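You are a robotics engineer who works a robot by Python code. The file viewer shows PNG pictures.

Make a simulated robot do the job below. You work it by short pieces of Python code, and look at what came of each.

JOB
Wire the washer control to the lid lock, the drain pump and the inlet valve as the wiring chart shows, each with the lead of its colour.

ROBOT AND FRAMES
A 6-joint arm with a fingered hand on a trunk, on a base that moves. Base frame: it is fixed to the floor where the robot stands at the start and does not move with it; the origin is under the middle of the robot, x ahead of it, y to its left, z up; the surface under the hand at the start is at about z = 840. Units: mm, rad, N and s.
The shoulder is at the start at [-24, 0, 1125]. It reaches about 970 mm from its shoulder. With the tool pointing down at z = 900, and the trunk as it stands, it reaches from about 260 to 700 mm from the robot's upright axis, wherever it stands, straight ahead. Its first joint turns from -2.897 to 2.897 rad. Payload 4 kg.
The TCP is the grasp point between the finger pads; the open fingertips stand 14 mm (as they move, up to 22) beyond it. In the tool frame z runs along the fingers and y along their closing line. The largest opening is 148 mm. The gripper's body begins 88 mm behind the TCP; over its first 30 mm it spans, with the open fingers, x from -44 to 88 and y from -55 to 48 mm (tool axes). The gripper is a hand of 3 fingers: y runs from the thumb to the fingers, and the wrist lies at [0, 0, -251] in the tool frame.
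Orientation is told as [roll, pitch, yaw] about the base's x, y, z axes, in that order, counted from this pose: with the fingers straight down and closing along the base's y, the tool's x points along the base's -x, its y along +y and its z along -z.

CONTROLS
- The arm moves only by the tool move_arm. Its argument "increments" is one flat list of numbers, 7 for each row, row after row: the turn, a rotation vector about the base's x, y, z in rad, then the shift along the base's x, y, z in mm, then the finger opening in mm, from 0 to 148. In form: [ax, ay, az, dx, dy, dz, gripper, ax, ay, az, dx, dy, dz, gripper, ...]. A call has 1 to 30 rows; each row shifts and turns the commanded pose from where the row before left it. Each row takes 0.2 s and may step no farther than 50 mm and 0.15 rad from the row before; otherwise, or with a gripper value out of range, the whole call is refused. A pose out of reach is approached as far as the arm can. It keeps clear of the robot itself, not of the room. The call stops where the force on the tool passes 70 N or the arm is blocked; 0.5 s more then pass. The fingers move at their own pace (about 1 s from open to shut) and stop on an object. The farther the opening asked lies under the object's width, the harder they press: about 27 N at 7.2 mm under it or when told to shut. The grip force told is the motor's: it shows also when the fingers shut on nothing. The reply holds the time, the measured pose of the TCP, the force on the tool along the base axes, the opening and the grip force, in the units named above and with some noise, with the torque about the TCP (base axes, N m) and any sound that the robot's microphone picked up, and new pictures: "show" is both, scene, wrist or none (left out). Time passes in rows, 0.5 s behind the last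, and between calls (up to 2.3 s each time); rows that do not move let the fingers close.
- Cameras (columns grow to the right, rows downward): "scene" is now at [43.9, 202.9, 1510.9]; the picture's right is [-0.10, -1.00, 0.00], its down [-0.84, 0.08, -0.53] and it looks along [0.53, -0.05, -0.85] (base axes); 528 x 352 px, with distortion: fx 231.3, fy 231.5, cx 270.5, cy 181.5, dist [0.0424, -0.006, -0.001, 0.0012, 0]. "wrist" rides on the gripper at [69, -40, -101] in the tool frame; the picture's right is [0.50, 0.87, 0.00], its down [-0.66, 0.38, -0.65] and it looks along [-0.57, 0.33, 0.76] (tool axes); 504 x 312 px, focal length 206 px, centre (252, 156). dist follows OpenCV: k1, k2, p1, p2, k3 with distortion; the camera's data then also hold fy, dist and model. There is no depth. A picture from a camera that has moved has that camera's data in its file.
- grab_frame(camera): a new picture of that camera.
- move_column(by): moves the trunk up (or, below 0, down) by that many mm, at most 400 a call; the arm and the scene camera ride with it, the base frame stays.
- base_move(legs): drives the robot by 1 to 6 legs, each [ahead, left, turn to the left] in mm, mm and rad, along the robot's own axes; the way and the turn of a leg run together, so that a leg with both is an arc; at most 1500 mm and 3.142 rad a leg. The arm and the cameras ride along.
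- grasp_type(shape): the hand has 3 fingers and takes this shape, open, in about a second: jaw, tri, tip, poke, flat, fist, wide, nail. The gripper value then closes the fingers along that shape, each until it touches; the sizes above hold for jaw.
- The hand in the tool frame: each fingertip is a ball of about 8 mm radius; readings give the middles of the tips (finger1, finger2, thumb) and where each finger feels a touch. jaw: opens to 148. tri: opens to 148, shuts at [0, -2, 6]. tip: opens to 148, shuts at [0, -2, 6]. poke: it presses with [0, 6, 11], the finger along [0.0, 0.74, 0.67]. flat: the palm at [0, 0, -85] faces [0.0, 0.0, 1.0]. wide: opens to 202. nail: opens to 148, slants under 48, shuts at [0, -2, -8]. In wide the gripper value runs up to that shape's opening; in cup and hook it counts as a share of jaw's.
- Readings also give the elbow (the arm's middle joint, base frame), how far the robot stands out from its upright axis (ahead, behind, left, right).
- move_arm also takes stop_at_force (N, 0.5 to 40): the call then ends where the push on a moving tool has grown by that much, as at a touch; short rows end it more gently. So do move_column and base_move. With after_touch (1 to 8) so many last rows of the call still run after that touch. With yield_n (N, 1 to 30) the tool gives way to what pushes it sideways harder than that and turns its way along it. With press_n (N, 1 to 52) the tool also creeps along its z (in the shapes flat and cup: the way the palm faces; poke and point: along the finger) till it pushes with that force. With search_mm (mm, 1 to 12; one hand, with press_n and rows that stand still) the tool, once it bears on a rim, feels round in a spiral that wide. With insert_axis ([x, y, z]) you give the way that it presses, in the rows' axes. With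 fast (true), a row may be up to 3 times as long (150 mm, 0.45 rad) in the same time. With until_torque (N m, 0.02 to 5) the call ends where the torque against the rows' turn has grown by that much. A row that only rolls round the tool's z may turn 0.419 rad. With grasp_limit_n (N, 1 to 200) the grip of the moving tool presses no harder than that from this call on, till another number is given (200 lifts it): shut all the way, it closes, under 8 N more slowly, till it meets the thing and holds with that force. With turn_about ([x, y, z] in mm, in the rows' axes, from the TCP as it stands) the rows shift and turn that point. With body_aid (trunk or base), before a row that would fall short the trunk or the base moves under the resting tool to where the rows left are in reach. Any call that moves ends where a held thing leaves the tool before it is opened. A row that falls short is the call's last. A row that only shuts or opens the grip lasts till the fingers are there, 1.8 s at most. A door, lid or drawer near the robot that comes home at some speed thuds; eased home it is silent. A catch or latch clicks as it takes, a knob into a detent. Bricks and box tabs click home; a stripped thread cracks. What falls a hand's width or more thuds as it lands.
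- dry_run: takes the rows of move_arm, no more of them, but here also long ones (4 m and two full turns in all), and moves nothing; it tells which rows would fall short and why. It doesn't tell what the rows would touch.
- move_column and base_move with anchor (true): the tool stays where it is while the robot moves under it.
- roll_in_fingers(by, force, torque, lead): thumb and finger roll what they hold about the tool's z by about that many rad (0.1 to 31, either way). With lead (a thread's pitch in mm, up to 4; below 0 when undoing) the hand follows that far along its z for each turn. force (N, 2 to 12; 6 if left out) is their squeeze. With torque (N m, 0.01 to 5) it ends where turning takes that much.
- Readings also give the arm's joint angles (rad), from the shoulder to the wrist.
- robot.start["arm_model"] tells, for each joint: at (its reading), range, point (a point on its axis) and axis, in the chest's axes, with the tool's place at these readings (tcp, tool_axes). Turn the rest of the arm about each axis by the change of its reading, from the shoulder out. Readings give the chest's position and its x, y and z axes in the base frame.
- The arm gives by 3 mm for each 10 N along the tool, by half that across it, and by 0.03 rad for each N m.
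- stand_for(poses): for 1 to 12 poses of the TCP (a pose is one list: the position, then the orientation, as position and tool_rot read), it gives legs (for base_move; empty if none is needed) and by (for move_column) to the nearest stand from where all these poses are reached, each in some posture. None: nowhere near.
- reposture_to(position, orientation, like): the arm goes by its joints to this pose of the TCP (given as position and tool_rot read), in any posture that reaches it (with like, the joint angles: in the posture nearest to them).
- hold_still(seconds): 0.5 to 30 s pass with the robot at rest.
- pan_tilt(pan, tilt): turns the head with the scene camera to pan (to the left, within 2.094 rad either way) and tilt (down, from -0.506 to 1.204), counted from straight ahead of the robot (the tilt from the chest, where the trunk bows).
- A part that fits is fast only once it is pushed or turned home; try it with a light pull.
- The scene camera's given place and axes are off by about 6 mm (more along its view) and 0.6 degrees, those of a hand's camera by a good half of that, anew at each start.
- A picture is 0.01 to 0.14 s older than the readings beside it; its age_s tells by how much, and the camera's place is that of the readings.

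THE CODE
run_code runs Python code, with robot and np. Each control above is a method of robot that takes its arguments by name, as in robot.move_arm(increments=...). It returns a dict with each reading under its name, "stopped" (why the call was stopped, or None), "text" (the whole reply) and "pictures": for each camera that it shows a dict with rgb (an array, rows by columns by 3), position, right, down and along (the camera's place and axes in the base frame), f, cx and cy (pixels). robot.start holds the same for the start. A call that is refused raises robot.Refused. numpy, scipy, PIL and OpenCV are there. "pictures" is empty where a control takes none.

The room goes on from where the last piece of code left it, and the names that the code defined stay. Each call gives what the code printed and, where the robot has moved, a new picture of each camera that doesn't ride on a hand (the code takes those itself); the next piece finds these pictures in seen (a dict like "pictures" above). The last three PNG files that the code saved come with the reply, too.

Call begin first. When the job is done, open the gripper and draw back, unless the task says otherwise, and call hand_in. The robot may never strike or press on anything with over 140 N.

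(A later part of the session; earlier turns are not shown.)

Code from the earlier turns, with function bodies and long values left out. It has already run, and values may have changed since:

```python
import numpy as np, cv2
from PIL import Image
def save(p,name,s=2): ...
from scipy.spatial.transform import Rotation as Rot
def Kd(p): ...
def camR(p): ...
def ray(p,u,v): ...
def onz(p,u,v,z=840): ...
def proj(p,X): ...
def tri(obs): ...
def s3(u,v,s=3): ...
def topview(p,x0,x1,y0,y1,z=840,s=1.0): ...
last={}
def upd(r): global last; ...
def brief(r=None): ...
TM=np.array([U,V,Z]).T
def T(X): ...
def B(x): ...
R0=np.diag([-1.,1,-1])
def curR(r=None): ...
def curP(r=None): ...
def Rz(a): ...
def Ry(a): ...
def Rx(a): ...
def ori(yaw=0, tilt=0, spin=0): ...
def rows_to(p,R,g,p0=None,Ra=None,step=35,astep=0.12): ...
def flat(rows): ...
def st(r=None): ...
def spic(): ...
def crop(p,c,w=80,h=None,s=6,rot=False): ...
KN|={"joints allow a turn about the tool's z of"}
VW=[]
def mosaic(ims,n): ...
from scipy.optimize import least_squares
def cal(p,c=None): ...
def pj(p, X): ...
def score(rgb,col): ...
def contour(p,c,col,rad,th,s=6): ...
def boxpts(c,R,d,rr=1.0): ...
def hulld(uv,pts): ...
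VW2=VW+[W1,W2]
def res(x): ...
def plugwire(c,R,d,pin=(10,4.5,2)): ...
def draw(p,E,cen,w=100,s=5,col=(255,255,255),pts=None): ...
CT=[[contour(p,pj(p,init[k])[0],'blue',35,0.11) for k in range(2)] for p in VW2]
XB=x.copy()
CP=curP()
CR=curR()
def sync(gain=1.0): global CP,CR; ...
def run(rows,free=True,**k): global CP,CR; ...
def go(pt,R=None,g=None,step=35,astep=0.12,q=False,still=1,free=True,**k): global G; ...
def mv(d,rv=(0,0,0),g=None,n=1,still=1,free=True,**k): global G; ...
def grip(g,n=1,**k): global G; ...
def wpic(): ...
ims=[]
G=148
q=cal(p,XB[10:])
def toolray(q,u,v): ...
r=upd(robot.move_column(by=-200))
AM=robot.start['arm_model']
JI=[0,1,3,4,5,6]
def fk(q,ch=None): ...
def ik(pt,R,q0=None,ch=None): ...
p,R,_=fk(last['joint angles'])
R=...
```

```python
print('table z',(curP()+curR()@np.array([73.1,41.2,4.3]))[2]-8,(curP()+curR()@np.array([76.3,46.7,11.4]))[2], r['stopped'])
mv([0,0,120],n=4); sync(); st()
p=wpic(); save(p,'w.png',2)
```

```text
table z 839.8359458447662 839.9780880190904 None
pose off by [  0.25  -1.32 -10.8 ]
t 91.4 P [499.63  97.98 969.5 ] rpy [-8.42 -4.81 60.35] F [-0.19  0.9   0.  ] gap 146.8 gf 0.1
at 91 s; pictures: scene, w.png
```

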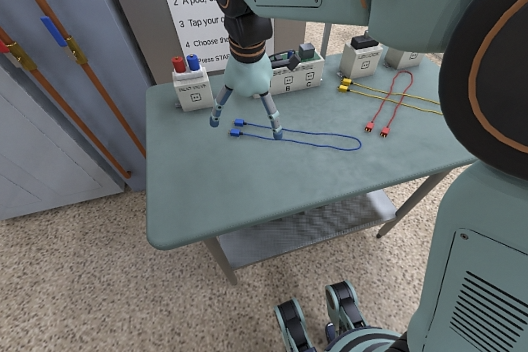

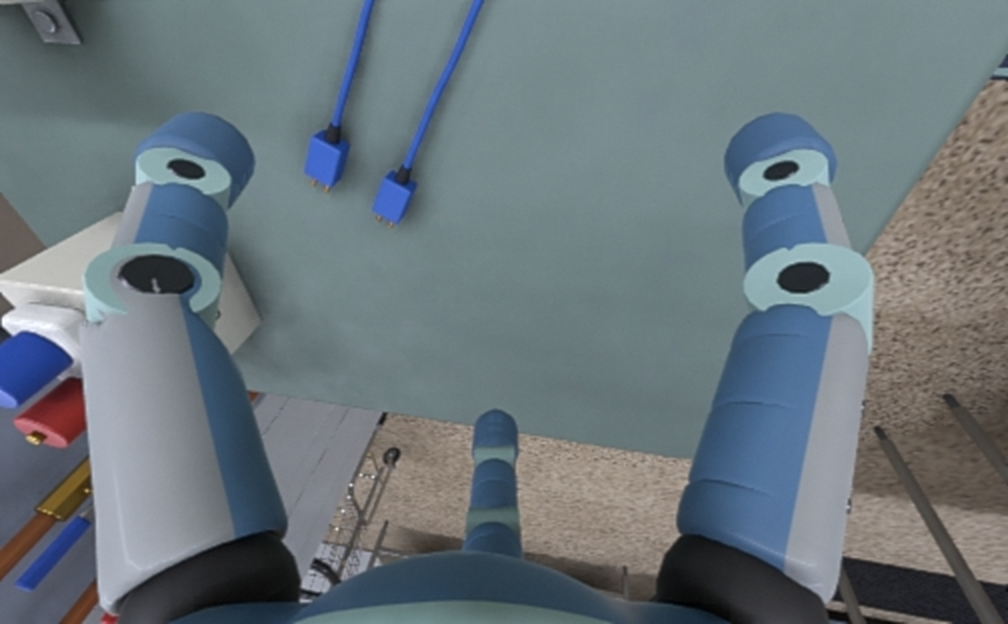

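```python
go([500,60,1060],ori(0,0,-50),q=True)
go([500,0,1060],ori(0,0,-150))
r=upd(robot.base_move(legs=[[-40,-330,0]])); sync(); st(); print(T([*r['robot x, y, heading'][:2],0]),r['robot x, y, heading'],r['joint angles'])
go([560,-380,1020],ori(0,0,-150))
Y1=wpic(); save(Y1,'w.png',3)
go([560,-380,1020],ori(0,0,-30))
Y2=wpic(); save(Y2,'w2.png',3)
```

```text
t 98.6 P [ 498.82    1.93 1059.3 ] rpy [  -0.11    0.06 -150.27] F [0.02 0.36 1.1 ] gap 146.8 gf 0.0  
t 102.0 P [ 458.97 -329.26 1059.2 ] rpy [  -0.17    0.29 -149.76] F [-0.78  0.47  0.2 ] gap 146.8 gf 0.0  
[ -42.33 -333.94    0.  ] [169.2, -291.0, 0.652] [-0.005, 0.178, 0.0, 1.107, 0.002, 1.627, 1.051]
t 103.3 P [ 558.32 -378.78 1020.7 ] rpy [  -0.17    0.17 -149.76] F [ 0.54  0.21 -0.2 ] gap 146.8 gf 0.2  
t 107.3 P [ 558.93 -379.63 1020.9 ] rpy [  0.4    0.17 -30.01] F [ 0.38 -0.16  0.3 ] gap 146.8 gf 0.0
at 107 s; pictures: scene, w.png, w2.png
```

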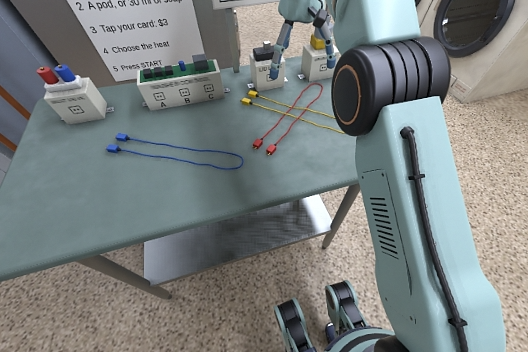

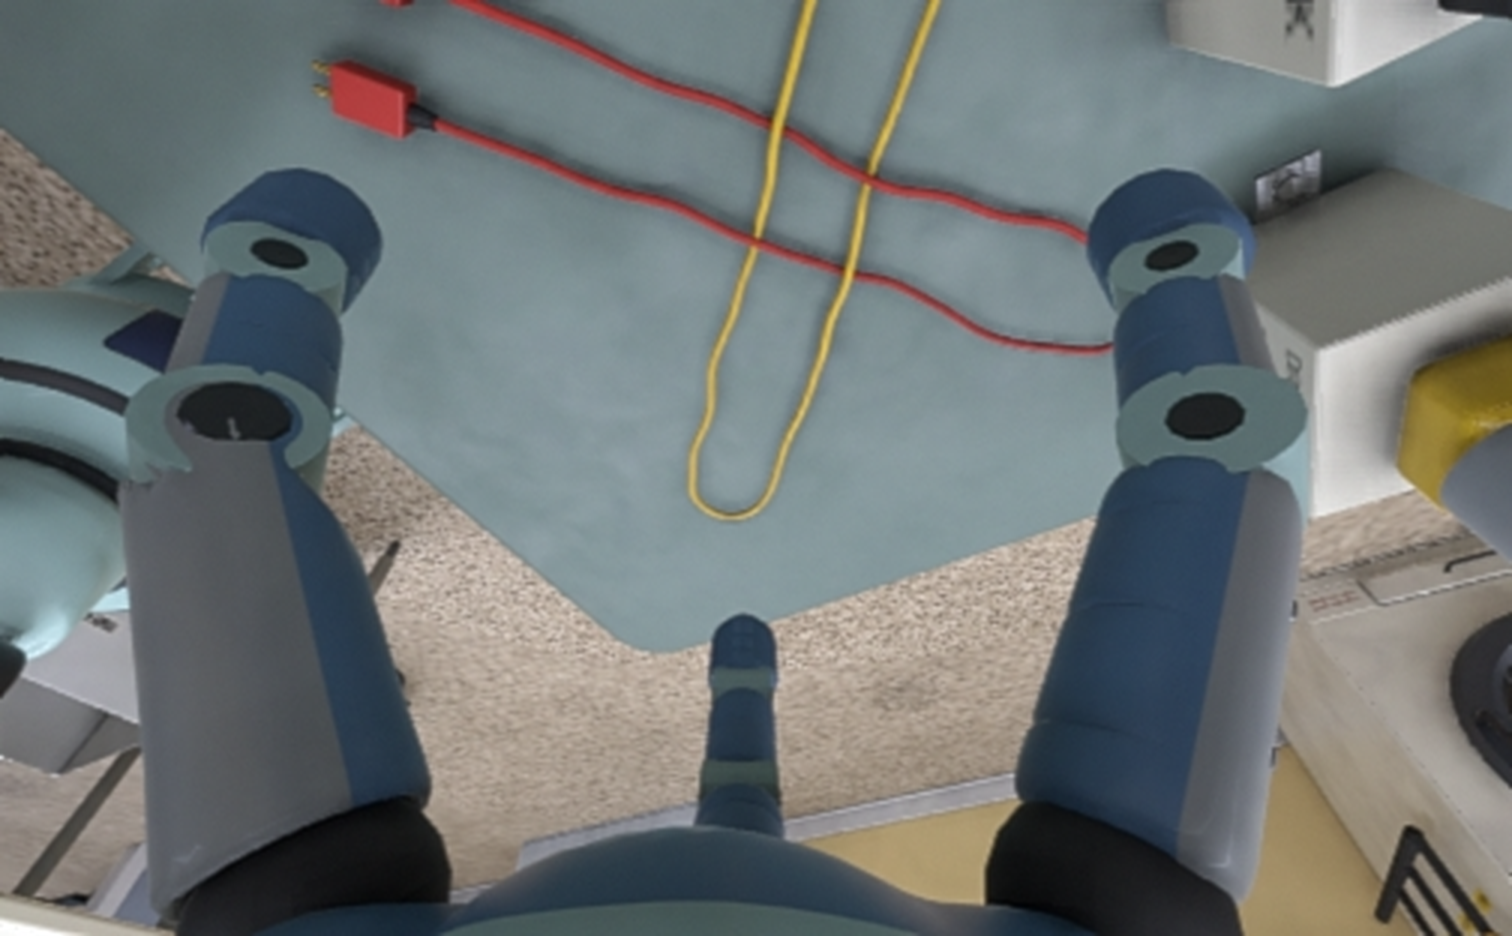

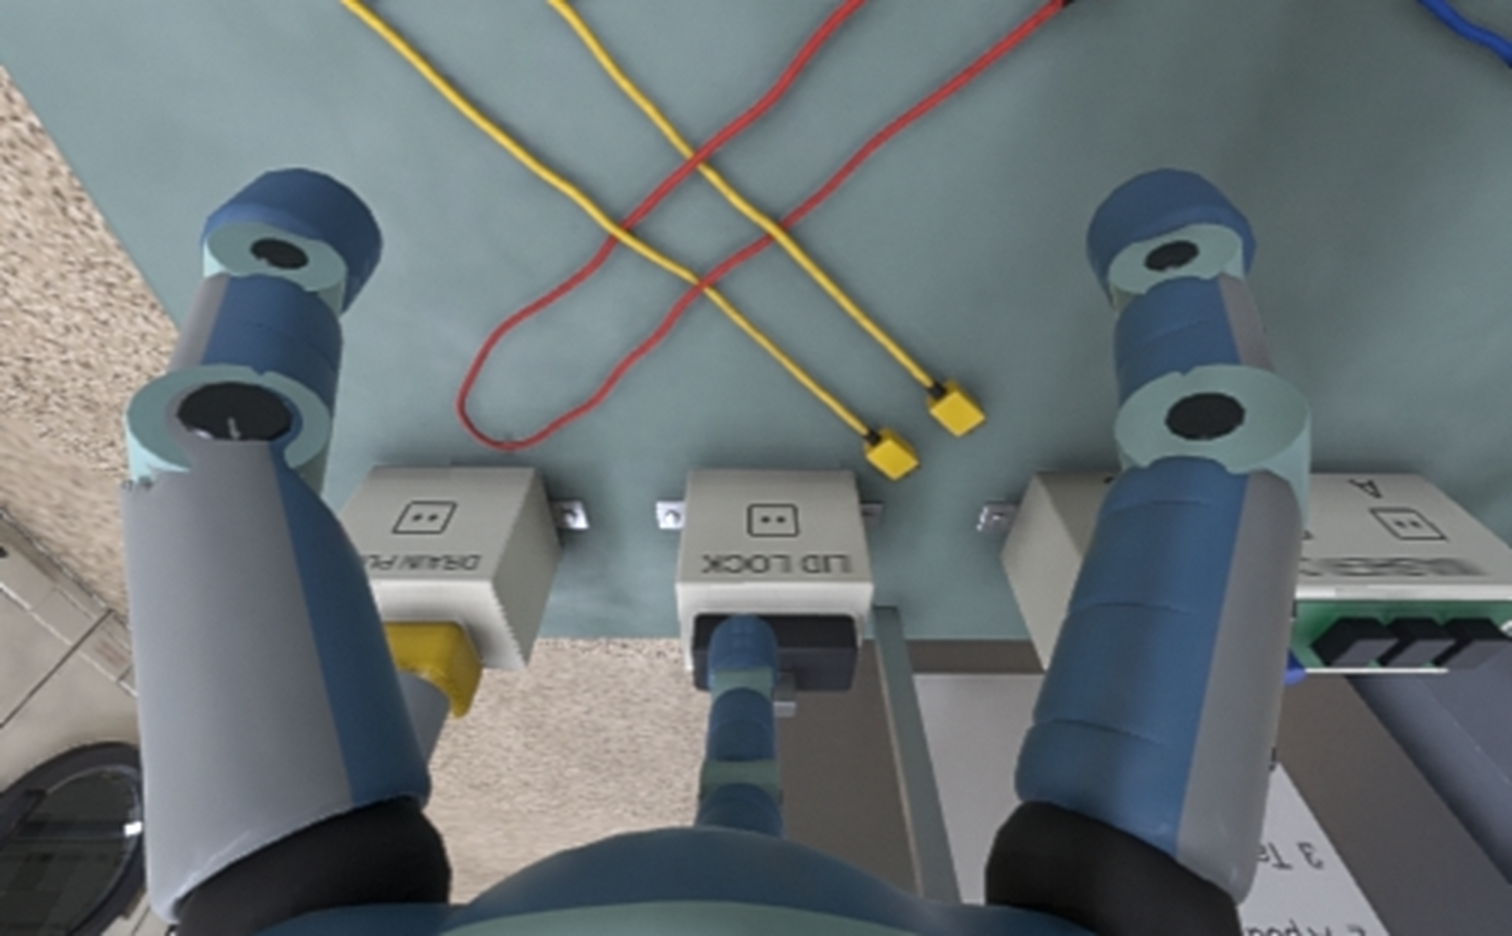

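```python
CAL=XB[10:].copy()
q=cal(Y2)
for nm,(u,v) in dict(c1=(698,160),c2=(618,230),c3=(778,232),c4=(703,285),y1=(892,455),y2=(957,409),lockL=(853,471),lockR=(689,471),pumpL=(534,467),pumpR=(374,466),ctlR=(1037,473),ctlL=(1421,475)).items():
    print(nm,T(onz(q,*s3(u,v),848 if nm[0]=='y' else 843 if nm[0]=='c' and len(nm)==2 else 840)))
c=T(onz(q,*s3(700,227),843))
go([c[0]-15,c[1],880],ori(0,10,-30))
C1=wpic()
go([c[0]-15,c[1],890],ori(0,0,-75))
C2=wpic()
Image.fromarray(np.hstack([crop(p,pj(cal(p),c)[0],170,s=5) for p in (C1,C2)])).save('w.png')
```

```text
c1 [ 551.64 -396.22  843.  ]
c2 [ 579.59 -434.38  843.  ]
c3 [ 582.7  -362.86  843.  ]
c4 [ 606.85 -398.59  843.  ]
y1 [ 713.57 -296.26  848.  ]
y2 [ 681.48 -264.36  848.  ]
lockL [ 732.57 -316.47  840.  ]
lockR [ 728.26 -417.06  840.  ]
pumpL [ 721.03 -509.81  840.  ]
pumpR [ 716.21 -604.08  840.  ]
ctlR [ 739.2  -201.16  840.  ]
ctlL [751.62  47.41 840.  ]
t 108.7 P [ 565.9  -398.67  882.5 ] rpy [  5.33  -8.82 -30.64] F [-0.18  0.26 -0.3 ] gap 146.8 gf 0.0  
t 110.4 P [ 564.78 -396.18  890.4 ] rpy [  0.11   0.06 -75.16] F [ 0.32 -0.24 -0.6 ] gap 146.8 gf 0.0
at 110 s; pictures: scene, w.png
```

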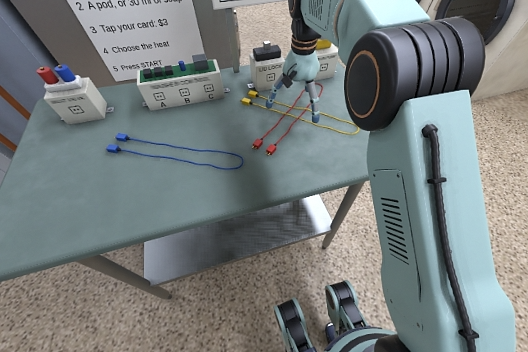

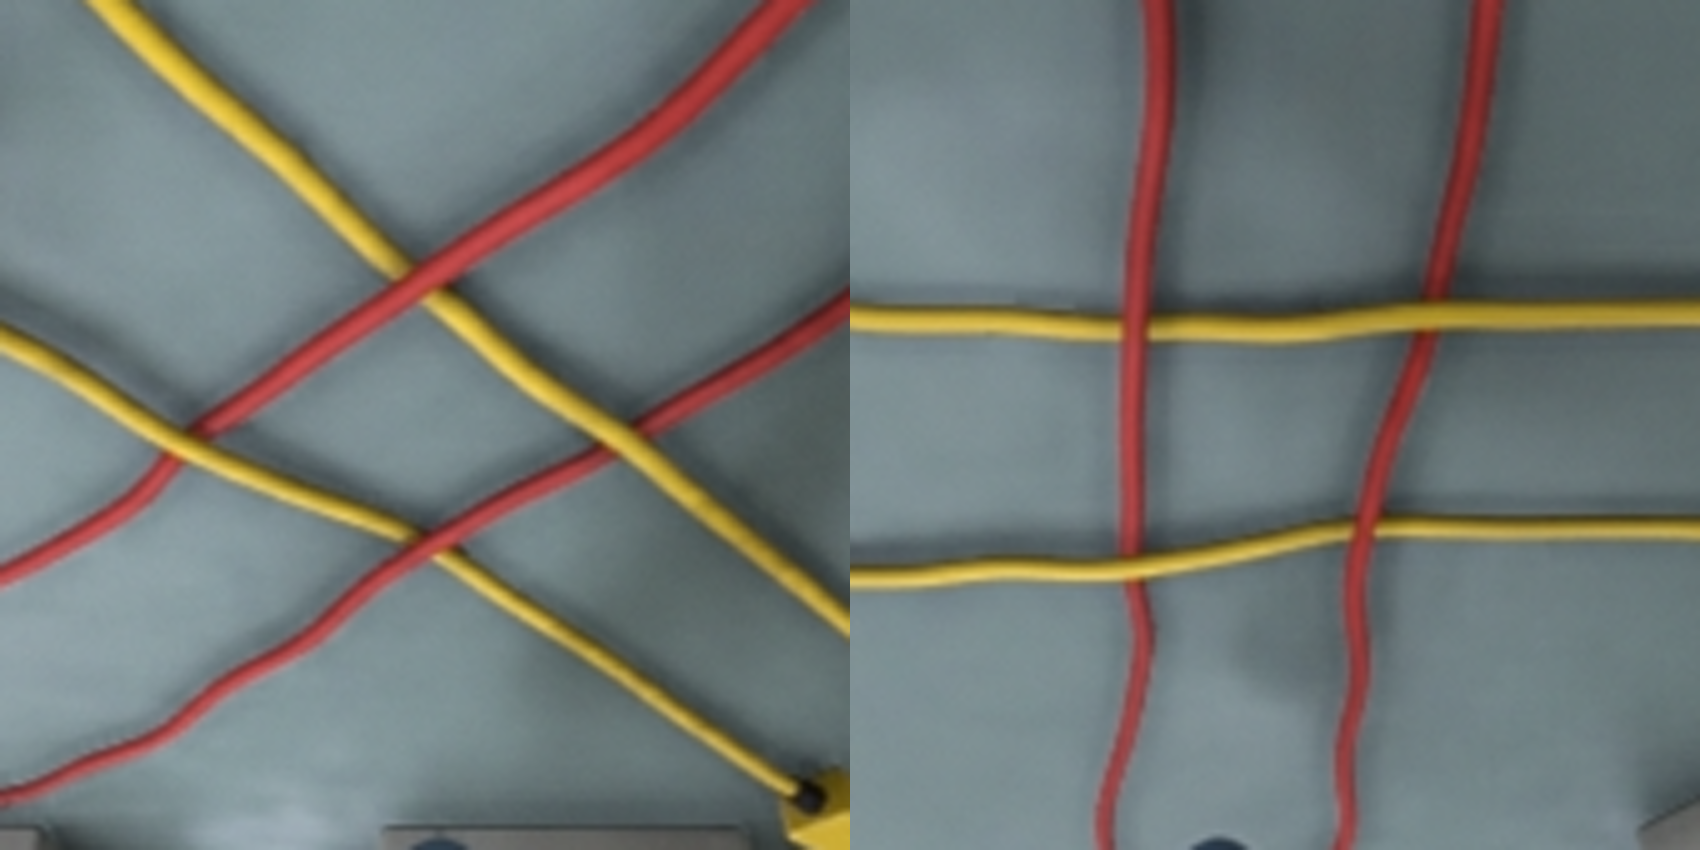

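```python
SV=[]
for pt,R in [([610,-420,910],ori(0,15,-30)),([620,-500,910],ori(-15,15,-30)),([620,-320,910],ori(0,15,-30)),([620,-200,910],ori(10,20,-30)),([620,-120,910],ori(10,25,-30)),([620,-40,910],ori(10,25,-30)),
             ([630,-40,915],ori(0,35,-90)),([630,-120,930],ori(0,35,-90)),
             ([640,-80,930],ori(0,45,-150)),([650,-160,930],ori(0,45,-150)),([650,0,930],ori(0,45,-150))]:
    go(pt,R,g=100,q=True); SV.append(wpic()); print(last['joint angles'])
Image.fromarray(mosaic([p['rgb'] for p in SV],3)).save('w.png')
```

```text
[0.157, 0.487, 0.0, 1.052, 0.079, 1.121, -1.218]
[0.265, 0.576, 0.0, 0.901, 0.063, 1.185, -1.051]
[-0.024, 0.494, 0.0, 1.044, -0.019, 1.112, -1.016]
[-0.216, 0.471, 0.0, 1.107, -0.073, 0.997, -0.986]
[-0.36, 0.478, 0.0, 1.127, -0.188, 0.895, -0.805]
[-0.483, 0.599, 0.0, 0.934, -0.264, 0.997, -0.677]
[-0.532, 0.552, 0.0, 1.077, -0.536, 0.826, 0.763]
[-0.408, 0.419, 0.0, 1.244, -0.45, 0.733, 0.627]
[-0.489, 0.436, 0.0, 1.312, -0.796, 0.592, 2.028]
[-0.337, 0.365, 0.0, 1.417, -0.672, 0.466, 1.848]
[-0.599, 0.593, 0.0, 1.051, -0.785, 0.744, 2.028]
at 127 s; pictures: scene, w.png
```

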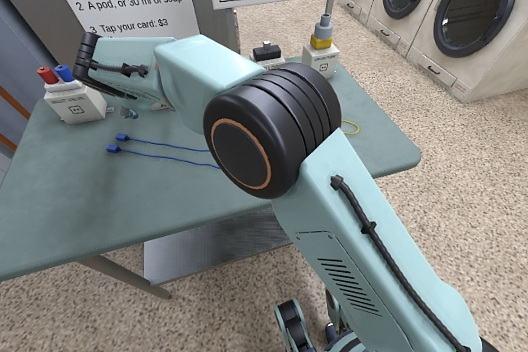

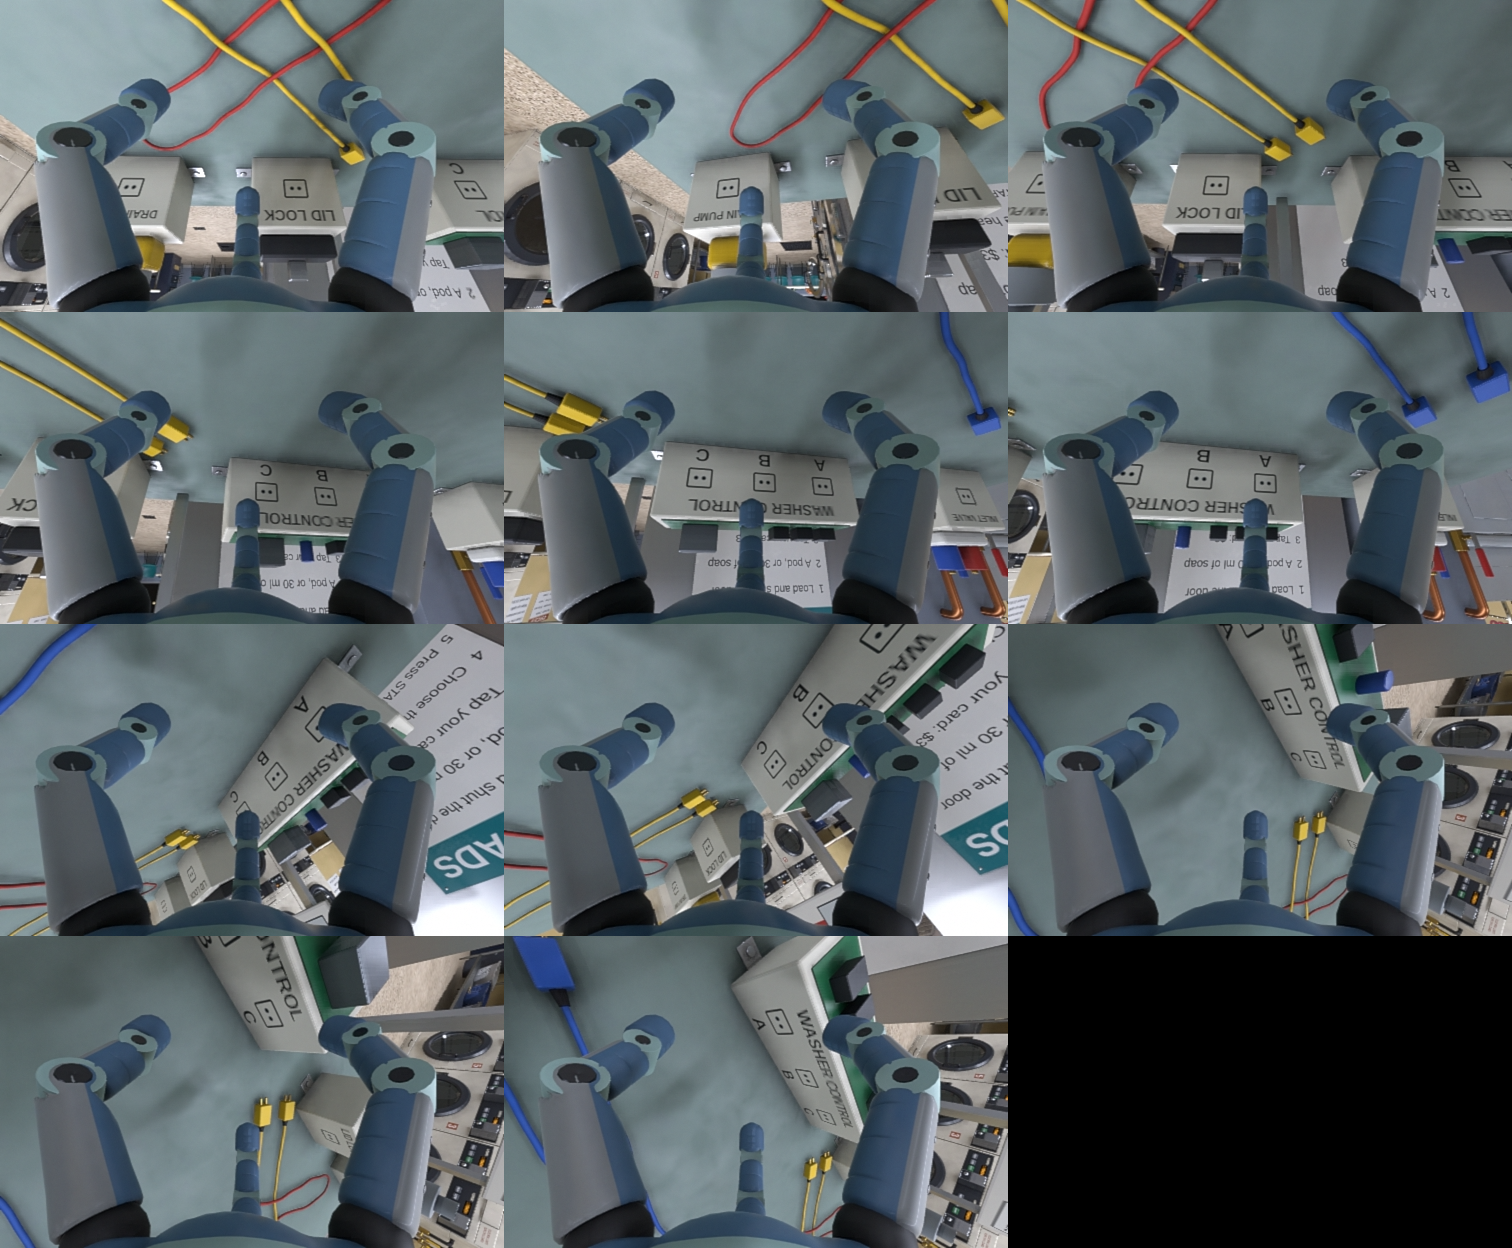

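```python
OBS=[(SV[0],'lock',295,187),(SV[0],'pump',131,187),(SV[1],'pump',230,188),(SV[2],'lock',207,185),(SV[3],'C',266,180),(SV[3],'B',325,183),(SV[4],'C',196,165),(SV[4],'B',261,170),(SV[4],'A',318,174),(SV[4],'valve',463,184),
(SV[5],'B',192,166),(SV[5],'A',257,171),(SV[6],'B',274,152),(SV[7],'C',271,143),(SV[7],'lock',204,223),(SV[8],'B',279,78),(SV[8],'C',303,133),(SV[9],'C',268,78),(SV[10],'A',275,86),(SV[10],'B',303,141),(SV[10],'C',322,181),
(Y2,'lock',257.3,173),(Y2,'pump',141,172),(Y2,'A',468.7,174.3),(VW[0],'A',26,193),(VW[1],'A',210,262),(VW[1],'B',163,273)]
SK={}
for n in ['A','B','C','lock','pump']:
    X,e=tri([(p,u,v) for p,k,u,v in OBS if k==n]); SK[n]=T(X); print(n,SK[n],np.abs(e).max())
o,w=ray(SV[4],463,184); o,w=T(o),T(w); SK['valve']=o+w*(738-o[0])/w[0]; print(SK['valve'])
def rect(p,c,hw=25,hh=20,s=8,yaw=0):
    a=np.arange(hw,-hw,-1/s);b=np.arange(hh,-hh,-1/s); A_,B_=np.meshgrid(a,b)
    X=np.array(c)+np.c_[np.zeros(A_.size),A_.ravel(),B_.ravel()]@Rz(yaw).T
    uv=pj(p,X).reshape(*A_.shape,2).astype(np.float32)
    return cv2.remap(p['rgb'],uv[...,0],uv[...,1],cv2.INTER_CUBIC)
Image.fromarray(mosaic([rect(p,SK[k],s=5) for p,k,u,v in OBS],6)).save('w.png')
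```

```text
A [731.14 -13.52 880.96] 4.422835811756499
B [727.56 -87.84 881.01] 4.339249280463832
C [ 727.09 -161.77  880.52] 6.2857311467985255
lock [ 725.04 -370.39  880.54] 1.8294207594096576
pump [ 710.69 -550.54  888.87] 3.03783057890746
[738.   214.45 881.42]
at 127 s; pictures: w.png
```

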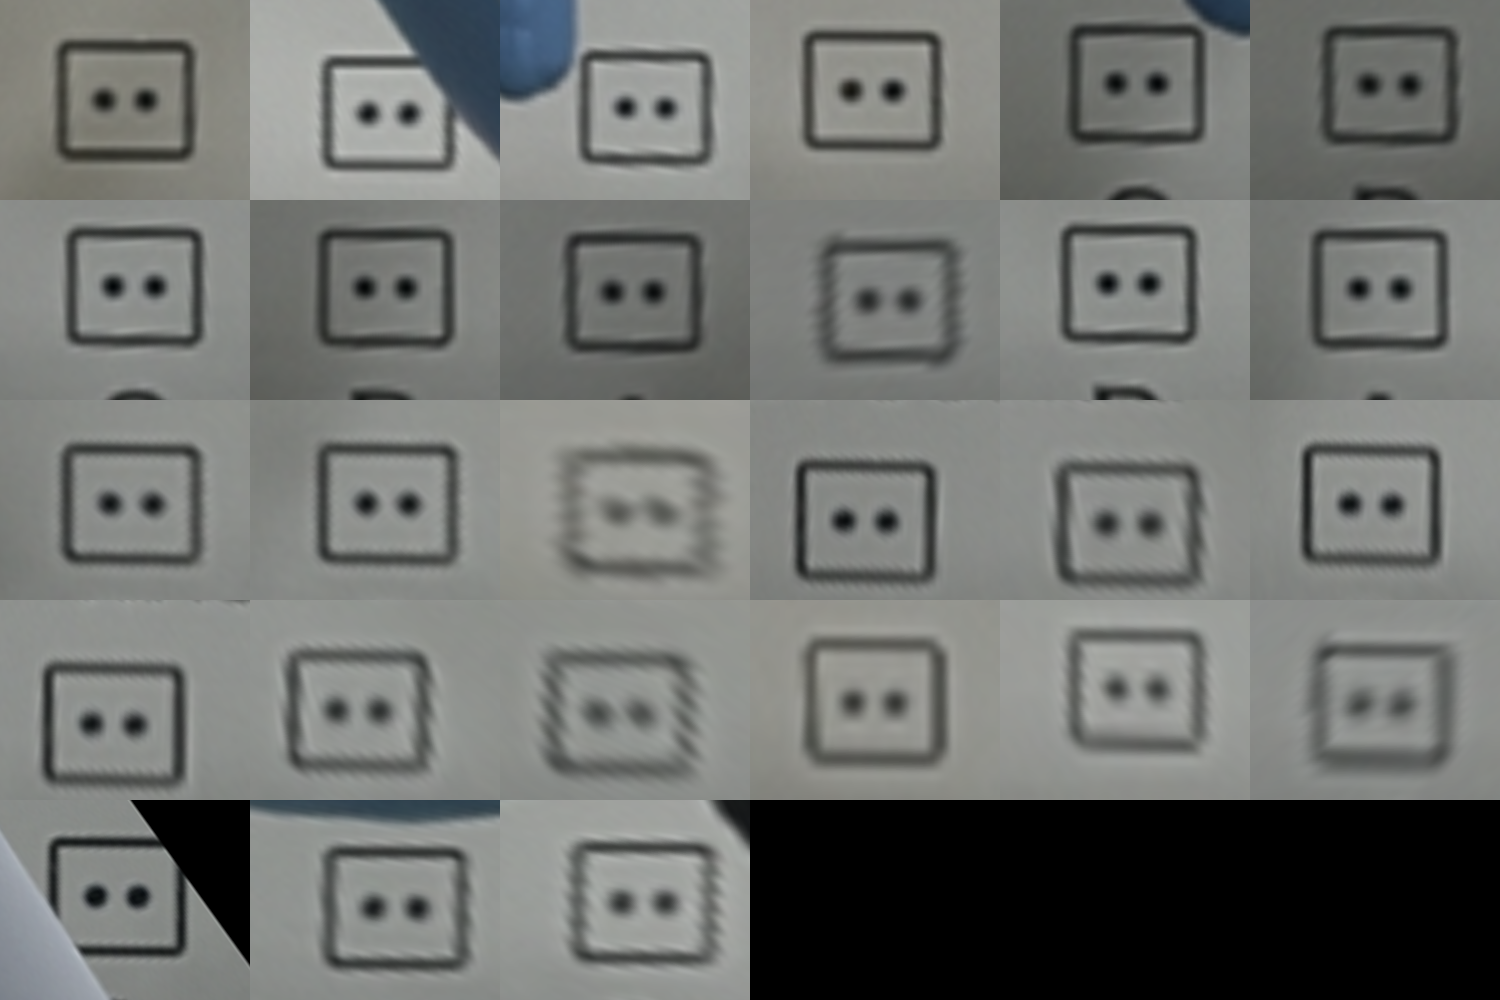

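```python
def findsock(p,c,rng=7,s=8):
    hw=7+rng+2;hh=3.5+rng+2
    im=rect(p,c,hw,hh,s).astype(np.float32).mean(2)
    a=np.arange(8,-8,-1/s)[None,:];b=np.arange(4.5,-4.5,-1/s)[:,None]
    t=-(np.exp(-((a-4.1)**2+b**2)/(2*1.7**2))+np.exp(-((a+4.1)**2+b**2)/(2*1.7**2))).astype(np.float32)
    m=cv2.matchTemplate(im,t,cv2.TM_CCOEFF_NORMED); j,i=np.unravel_index(m.argmax(),m.shape)
    X=np.array(c)+[0,hw-i/s-8,hh-j/s-4.5]
    return pj(p,X)[0],X,m.max()
OB2=[]
for p,k,u,v in OBS:
    uv,X,m=findsock(p,SK[k]); OB2.append((p,k,uv)); 
    if m<0.85 or np.hypot(*(uv-[u,v]))>2: print(k,uv,u,v,m)
views=[]
for p in [o[0] for o in OB2]+VW2:
    if not any(p is q for q in views): views.append(p)
vi=lambda p:[i for i,q in enumerate(views) if q is p][0]
names=['A','B','C','lock','pump','valve']
OI=[(vi(p),names.index(k),uv) for p,k,uv in OB2]; PI=[vi(p) for p in VW2]
CTs=[[c[::3] for c in ct] for ct in CT]
def unpack(z): return z[:6],z[6:24].reshape(6,3),z[24:34],z[34:].reshape(-1,6)
def resBA(z):
    c,S,x,N=unpack(z); Q=[cal(p,c+n) for p,n in zip(views,N)]
    out=[(pj(Q[i],S[k])[0]-uv)/0.3 for i,k,uv in OI]
    for i,ct in zip(PI,CTs):
        for k in range(2):
            d=hulld(pj(Q[i],boxpts(np.array([x[3*k],x[3*k+1],x[9]]),Rz(x[3*k+2]),x[6:9])),ct[k])
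            out.append(np.sign(d)*np.sqrt(np.log1p((d/0.4)**2))*0.5)
    out+= [c[:3]/3.5,c[3:]/0.007,(N[:,:3]/0.7).ravel(),(N[:,3:]/0.002).ravel(),[(x[9]-x[8]/2-840)/0.4,(S[5,0]-S[0,0])/5]]
    return np.concatenate(out)
z0=np.r_[np.zeros(6),np.array([SK[n] for n in names]).ravel(),XB[:10],np.zeros(6*len(views))]
xs=np.r_[[1,1,1,.005,.005,.005],np.ones(28),[1,1,1,.005,.005,.005]*len(views)]
s=least_squares(resBA,z0,x_scale=xs,max_nfev=25); c,S,x,N=unpack(s.x)
print('cal',c[:3],np.degrees(c[3:])); print(S); print(x); print(N[:,:3].std(0),N[:,3:].std(0)*1000,np.abs(N[:,:3]).max()); print(np.abs(s.fun[:2*len(OI)]).mean())
cov=np.linalg.inv(s.jac.T@s.jac); sd=np.sqrt(np.diag(cov)); print(sd[:3],np.degrees(sd[3:6]),sd[6:34])
```

```text
pump [223.61 187.52] 230 188 0.97813684
C [270.07 139.8 ] 271 143 0.9857483
C [306.13 135.19] 303 133 0.97694254
cal [ 3.35 -0.08 -3.09] [-0.11  0.19 -0.02]
[[ 728.97  -10.35  884.26]
 [ 727.75  -85.25  884.32]
 [ 726.78 -160.13  884.25]
 [ 723.38 -365.64  883.53]
 [ 719.   -555.    884.35]
 [ 728.97  208.66  885.71]]
[623.86 110.3   61.44 585.67 131.58  61.19  25.63  17.77  13.72 847.06]
[0.41 0.48 0.35] [0.64 0.74 0.34] 1.1603266558654666
0.15192701463330016
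[0.47 0.71 0.89] [0.17 0.13 0.09] [0.68 0.46 0.88 0.66 0.44 0.83 0.73 0.48 0.85 1.01 0.54 1.11 2.34 1.46 1.65 5.05 7.8  2.23 0.33 0.29 0.49 0.3  0.32 0.38 0.2  0.14 0.29 0.39]
at 127 s; pictures: none, as the robot has not moved
```

```python
CAL=c.copy(); SK={n:S[i].copy() for i,n in enumerate(names)}; DIM=np.array([25.7,17.8,13.8]); WALL=-0.9
EF=np.array([np.cos(np.pi/6),.5,0]); GP=-9.3*EF+[0,0,5.5]
def hand(gp,yaw,tilt=55,roll=0):
    R=TM@Rz(yaw)@Rx(roll)@Ry(-tilt)@Rz(-150)@R0
    return np.array(gp,float)-T(R@GP),R
THR=dict(blue=0.11,red=0.13,yellow=0.13)
def fitflat(ps,col,x0,show='w2.png',rad=40):
    Q=[cal(p) for p in ps]; x=np.array(x0,float)
    ct=[contour(q,pj(q,[x[0],x[1],847])[0],col,rad,THR[col]) for q in Q]
    f=lambda x:np.concatenate([hulld(pj(q,boxpts(np.array([x[0],x[1],847]),Rz(x[2]),DIM)),c_) for q,c_ in zip(Q,ct)])
    s=least_squares(f,x,loss='soft_l1',f_scale=1);s=least_squares(f,s.x,loss='cauchy',f_scale=.5); x=s.x
    print(col,x,'res',np.median(abs(s.fun)).round(2))
    if show:
        cc=np.array([x[0],x[1],847]); Image.fromarray(np.hstack([draw(q,plugwire(cc,Rz(x[2]),DIM,(9,4)),cc,100,5,pts=c_) for q,c_ in zip(Q,ct)])).save(show)
    return x
def guess(p,u,v,z=847): return T(onz(cal(p),u,v,z))[:2]
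y2=fitflat([SV[2],Y2],'yellow',[*guess(SV[2],301,129),46],show=None,rad=22)
y1=fitflat([SV[2],Y2],'yellow',[*guess(SV[2],270,149),46],show=None,rad=22)
def gpt(x,xg=-7,h=8.5): return np.array([x[0],x[1],840+h])+Rz(x[2])@[xg,0,0]
go([620,-150,990],ori(0,45,-150),g=100,q=True)
pt,R=hand(gpt(y2,h=70),y2[2]); print(ik(pt,R)); go(pt,R,g=60)
H1=wpic()
pt,R=hand(gpt(y2,h=35),y2[2]); go(pt,R,g=44); print(last['joint angles'])
H2=wpic(); save(H2,'w.png',3)
y2=fitflat([H1,H2],'yellow',y2)
```

```text
yellow [ 675.19 -265.92   47.6 ] res 0.23
yellow [ 707.35 -296.48   48.92] res 0.33
(array([ 0.16,  0.5 ,  0.  ,  1.28,  1.16,  0.87, -0.62]), 0.0, 0.32)
t 130.8 P [ 669.29 -270.52  919.9 ] rpy [ 35.64  45.15 -87.19] F [ 0.24 -0.18 -0.3 ] gap 59.4 gf 0.1  
t 131.6 P [ 671.02 -270.72  884.2 ] rpy [ 35.52  45.21 -87.25] F [-0.07  0.56  0.  ] gap 43.9 gf 0.0  
[0.157, 0.541, 0.0, 1.323, 1.227, 0.84, -0.71]
yellow [ 675.8  -265.43   50.4 ] res 0.91
at 132 s; pictures: scene, w.png, w2.png
```

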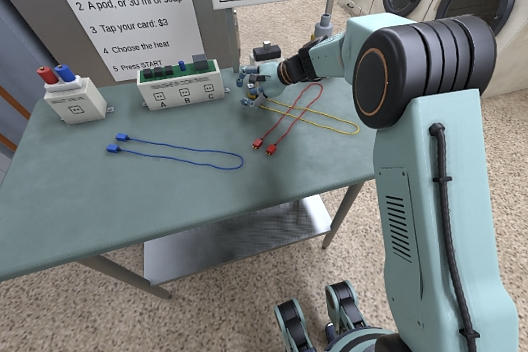

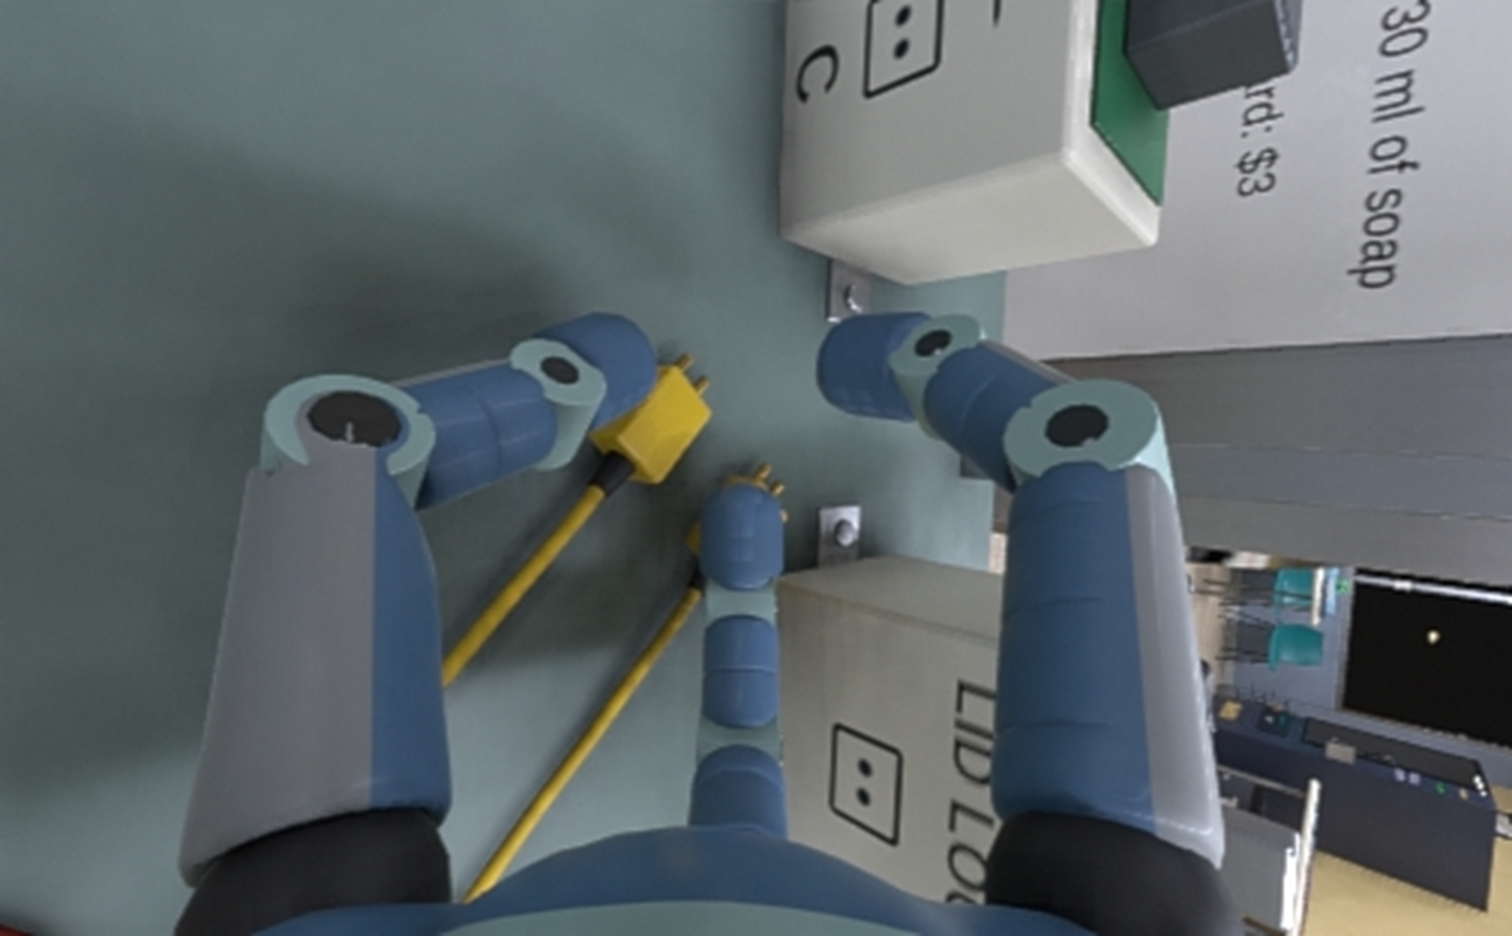

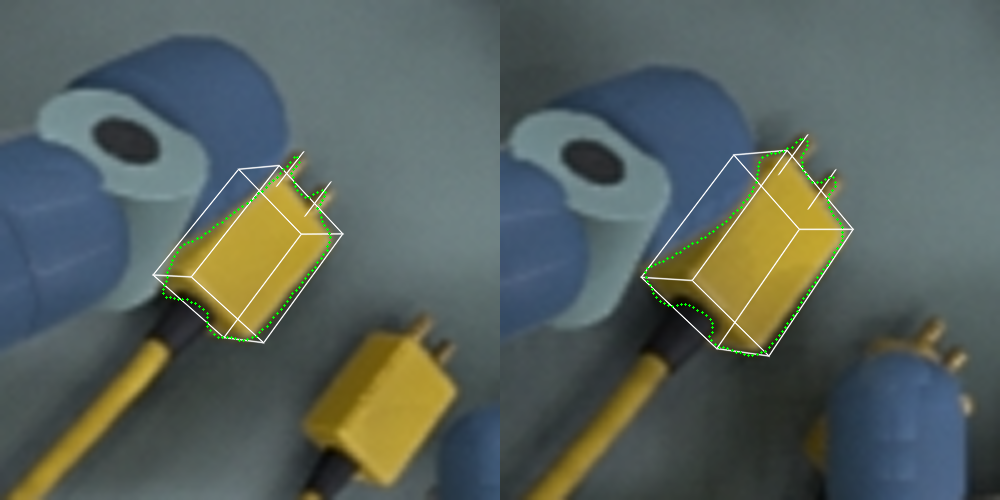

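```python
y2=np.array([675.3,-265.9,48])
def tipsT(r=None):
    r=r or last; return np.array([T(curP(r)+curR(r)@np.array(t)) for t in r['fingertips']])
def local(X,x): return (np.atleast_2d(X)-[x[0],x[1],840])@Rz(x[2])
pt,R=hand(gpt(y2,h=18),y2[2]); go(pt,R,g=34); print(local(tipsT(),y2))
pt,R=hand(gpt(y2,h=8),y2[2]); go(pt,R,step=2,stop_at_force=2,still=0,free=False); print(local(tipsT(),y2))
p=wpic(); save(p,'w.png',3)
```

```text
t 132.4 P [ 671.98 -269.31  867.1 ] rpy [ 35.7   45.15 -86.73] F [-0.15  0.62  0.1 ] gap 33.5 gf 0.1  
[[ 13.68   0.58  43.54]
 [ -7.02 -20.86  13.8 ]
 [ -6.92  21.68  13.29]]
STOPPED stopped in row 5: the force on the tool changed by as much as was asked; the commanded pose now lies on the row's line, as far along as the tool got
t 134.0 P [ 670.87 -270.6   862.9 ] rpy [ 35.7   45.15 -86.73] F [ 0.6   0.29 -0.4 ] gap 34.1 gf 0.0 stopped in row 5: the force on the tool changed by as much as was asked; the commanded pose now lies on the row's line, as far along as the tool got {'touch': [None, None, [-5.0, -25.7, 16.0]], 'stopped in row 5': "the force on the tool changed by as much as was asked; the commanded pose now lies on the row's line, as far along as the tool got"}
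[[ 11.98   0.54  39.34]
 [ -7.97 -21.72   9.79]
 [ -8.63  21.64   9.09]]
at 134 s; pictures: scene, w.png
```

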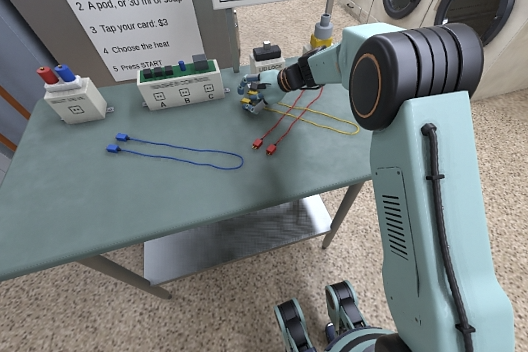

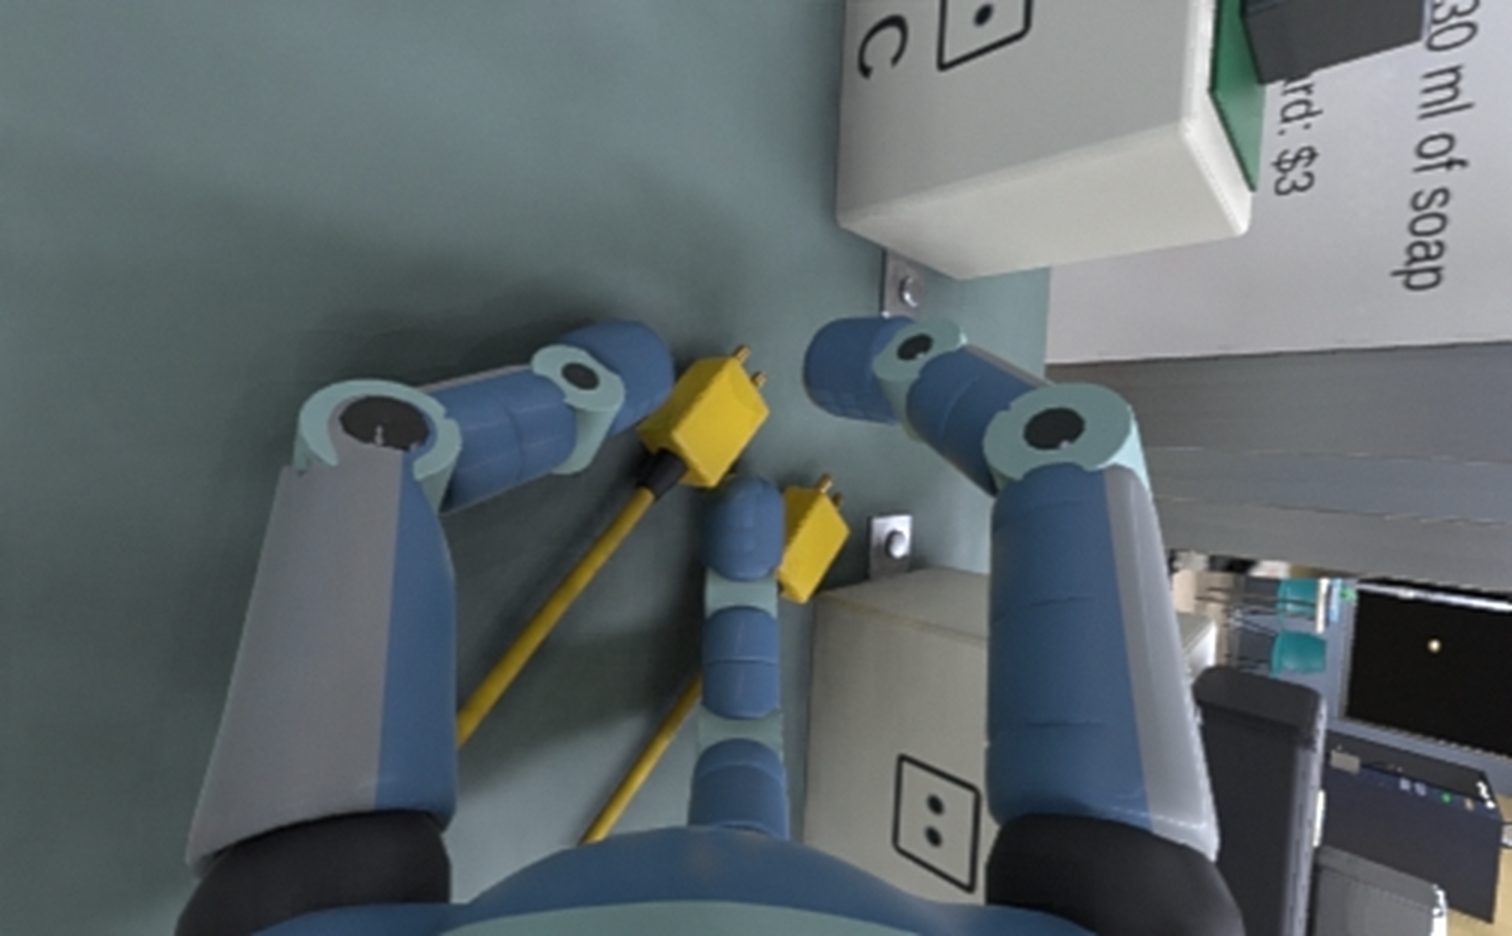

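```python
def tou(r=None):
    r=r or last
    return [None if t is None else T(curP(r)+curR(r)@np.array(t)) for t in r.get('touch',[None]*3)]
KN|={'touch','mean force'}
def show(x):
    print('tips',local(tipsT(),x).round(1).tolist(),'touch',[None if t is None else local(t,x)[0].round(1).tolist() for t in tou()],'gap',last['finger_gap'],'gf',last['gripper_force'],'F',T(last.get('mean force',last['wrist_force'])))
grip(28,2); show(y2); pa=wpic()
mv([0,0,-4],n=4,still=0,stop_at_force=1.5,free=False); show(y2)
grip(18,3,grasp_limit_n=6); show(y2); pb=wpic()
Image.fromarray(np.hstack([crop(p,(245,140),130,s=6) for p in (pa,pb)])).save('w.png')
```

```text
tips [[5.8, 0.4, 34.3], [-7.5, -15.5, 13.7], [-7.7, 17.1, 12.3]] touch [None, [-7.3, -8.0, 14.0], [-8.2, 9.5, 11.8]] gap 26.7 gf 1.3 F [-0.08 -0.1   0.25]
STOPPED stopped in row 3: the held thing left the tool; the commanded pose is now the measured one
tips [[10.8, -0.3, 36.8], [-7.5, -18.7, 10.2], [-7.3, 18.9, 10.4]] touch [None, None, None] gap 27.0 gf 0.1 F [-0.66 -0.37  0.  ]
tips [[1.2, 0.2, 30.3], [-6.5, -15.2, 14.0], [-7.1, 13.6, 13.4]] touch [None, [-5.9, -9.7, 14.4], [-6.6, 7.9, 13.3]] gap 21.4 gf 5.9 F [ 0.03 -0.02 -0.01]
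at 137 s; pictures: scene, w.png
```

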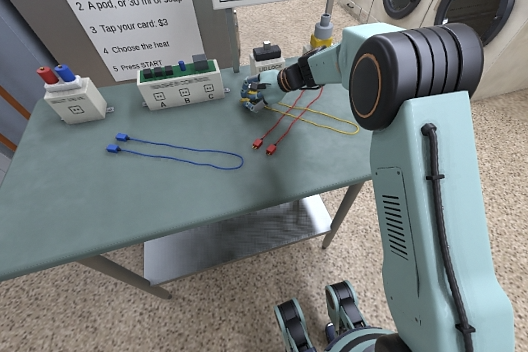

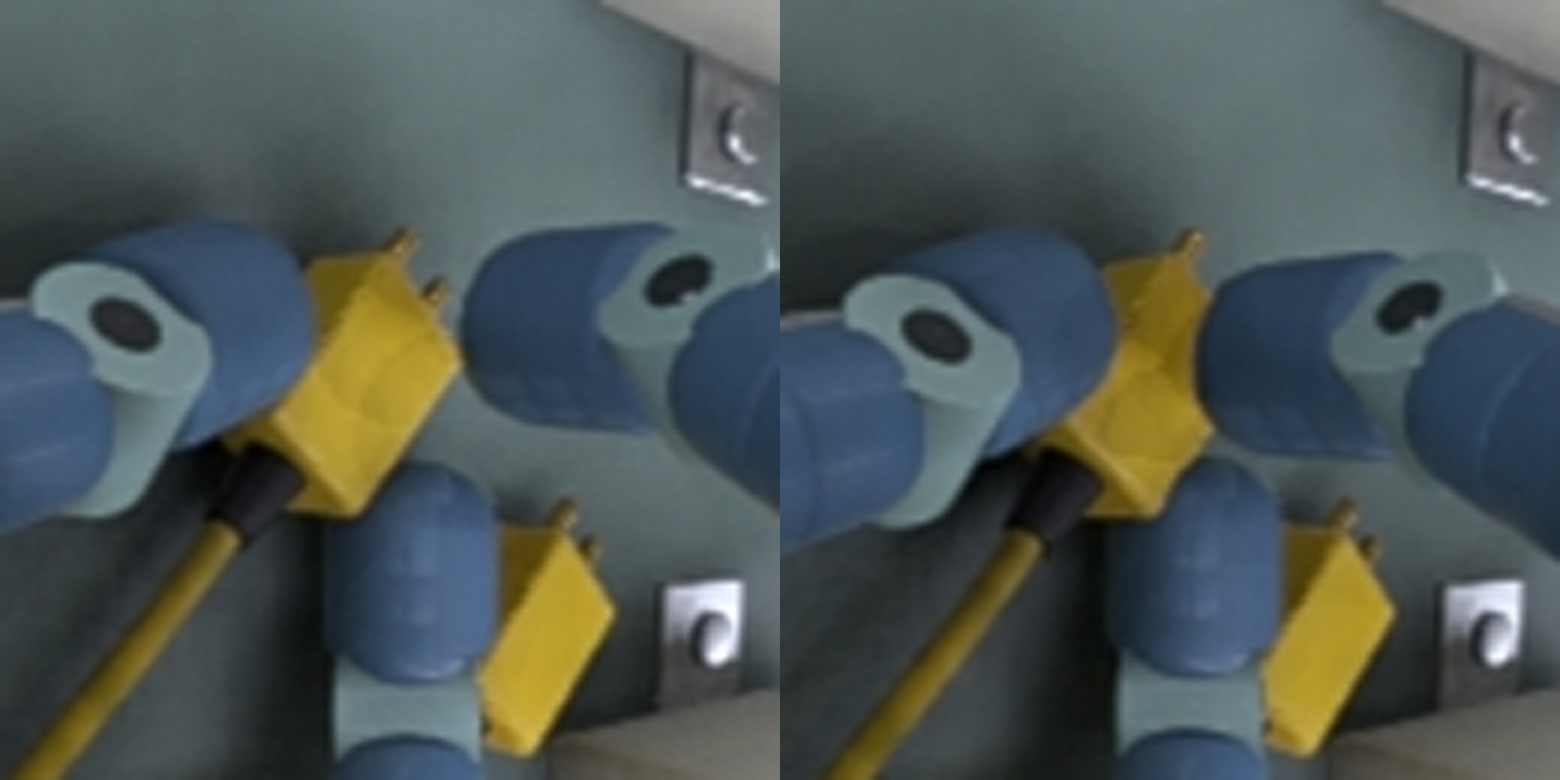

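```python
ps=[]
for lim in (10,16):
    grip(0,3,grasp_limit_n=lim); show(y2); print(last['fingertips']); ps.append(wpic())
mv([0,0,15],n=3,still=2); show(y2); ps.append(wpic())
Image.fromarray(np.hstack([crop(p,(245,140),110,s=5) for p in ps])).save('w.png')
```

```text
tips [[-4.2, 0.2, 26.3], [-5.0, -14.3, 15.0], [-7.1, 13.6, 13.4]] touch [None, [-6.4, -9.2, 15.1], [-6.5, 8.9, 13.9]] gap 19.3 gf 9.7 F [-0.41 -0.11  0.3 ]
[[3.6, 2.0, -0.3], [-12.1, 9.7, 5.6], [-0.3, -15.7, 4.8]]
tips [[-7.1, 0.2, 25.6], [-5.0, -14.3, 15.0], [-6.5, 13.8, 13.8]] touch [[-2.9, -5.2, 16.5], [-5.8, -9.2, 14.4], [-6.1, 8.4, 14.1]] gap 18.6 gf 16.1 F [-0.23 -0.48  0.15]
[[1.6, 0.9, -2.2], [-12.1, 9.7, 5.6], [0.4, -15.5, 5.0]]
tips [[-9.6, -0.8, 40.0], [-7.1, -14.3, 30.3], [-7.2, 13.3, 29.6]] touch [[-5.9, -4.7, 32.3], [-7.0, -10.3, 29.3], [-7.1, 7.7, 30.0]] gap 17.8 gf 16.0 F [-0.49 -0.27 -0.59]
at 140 s; pictures: scene, w.png
```

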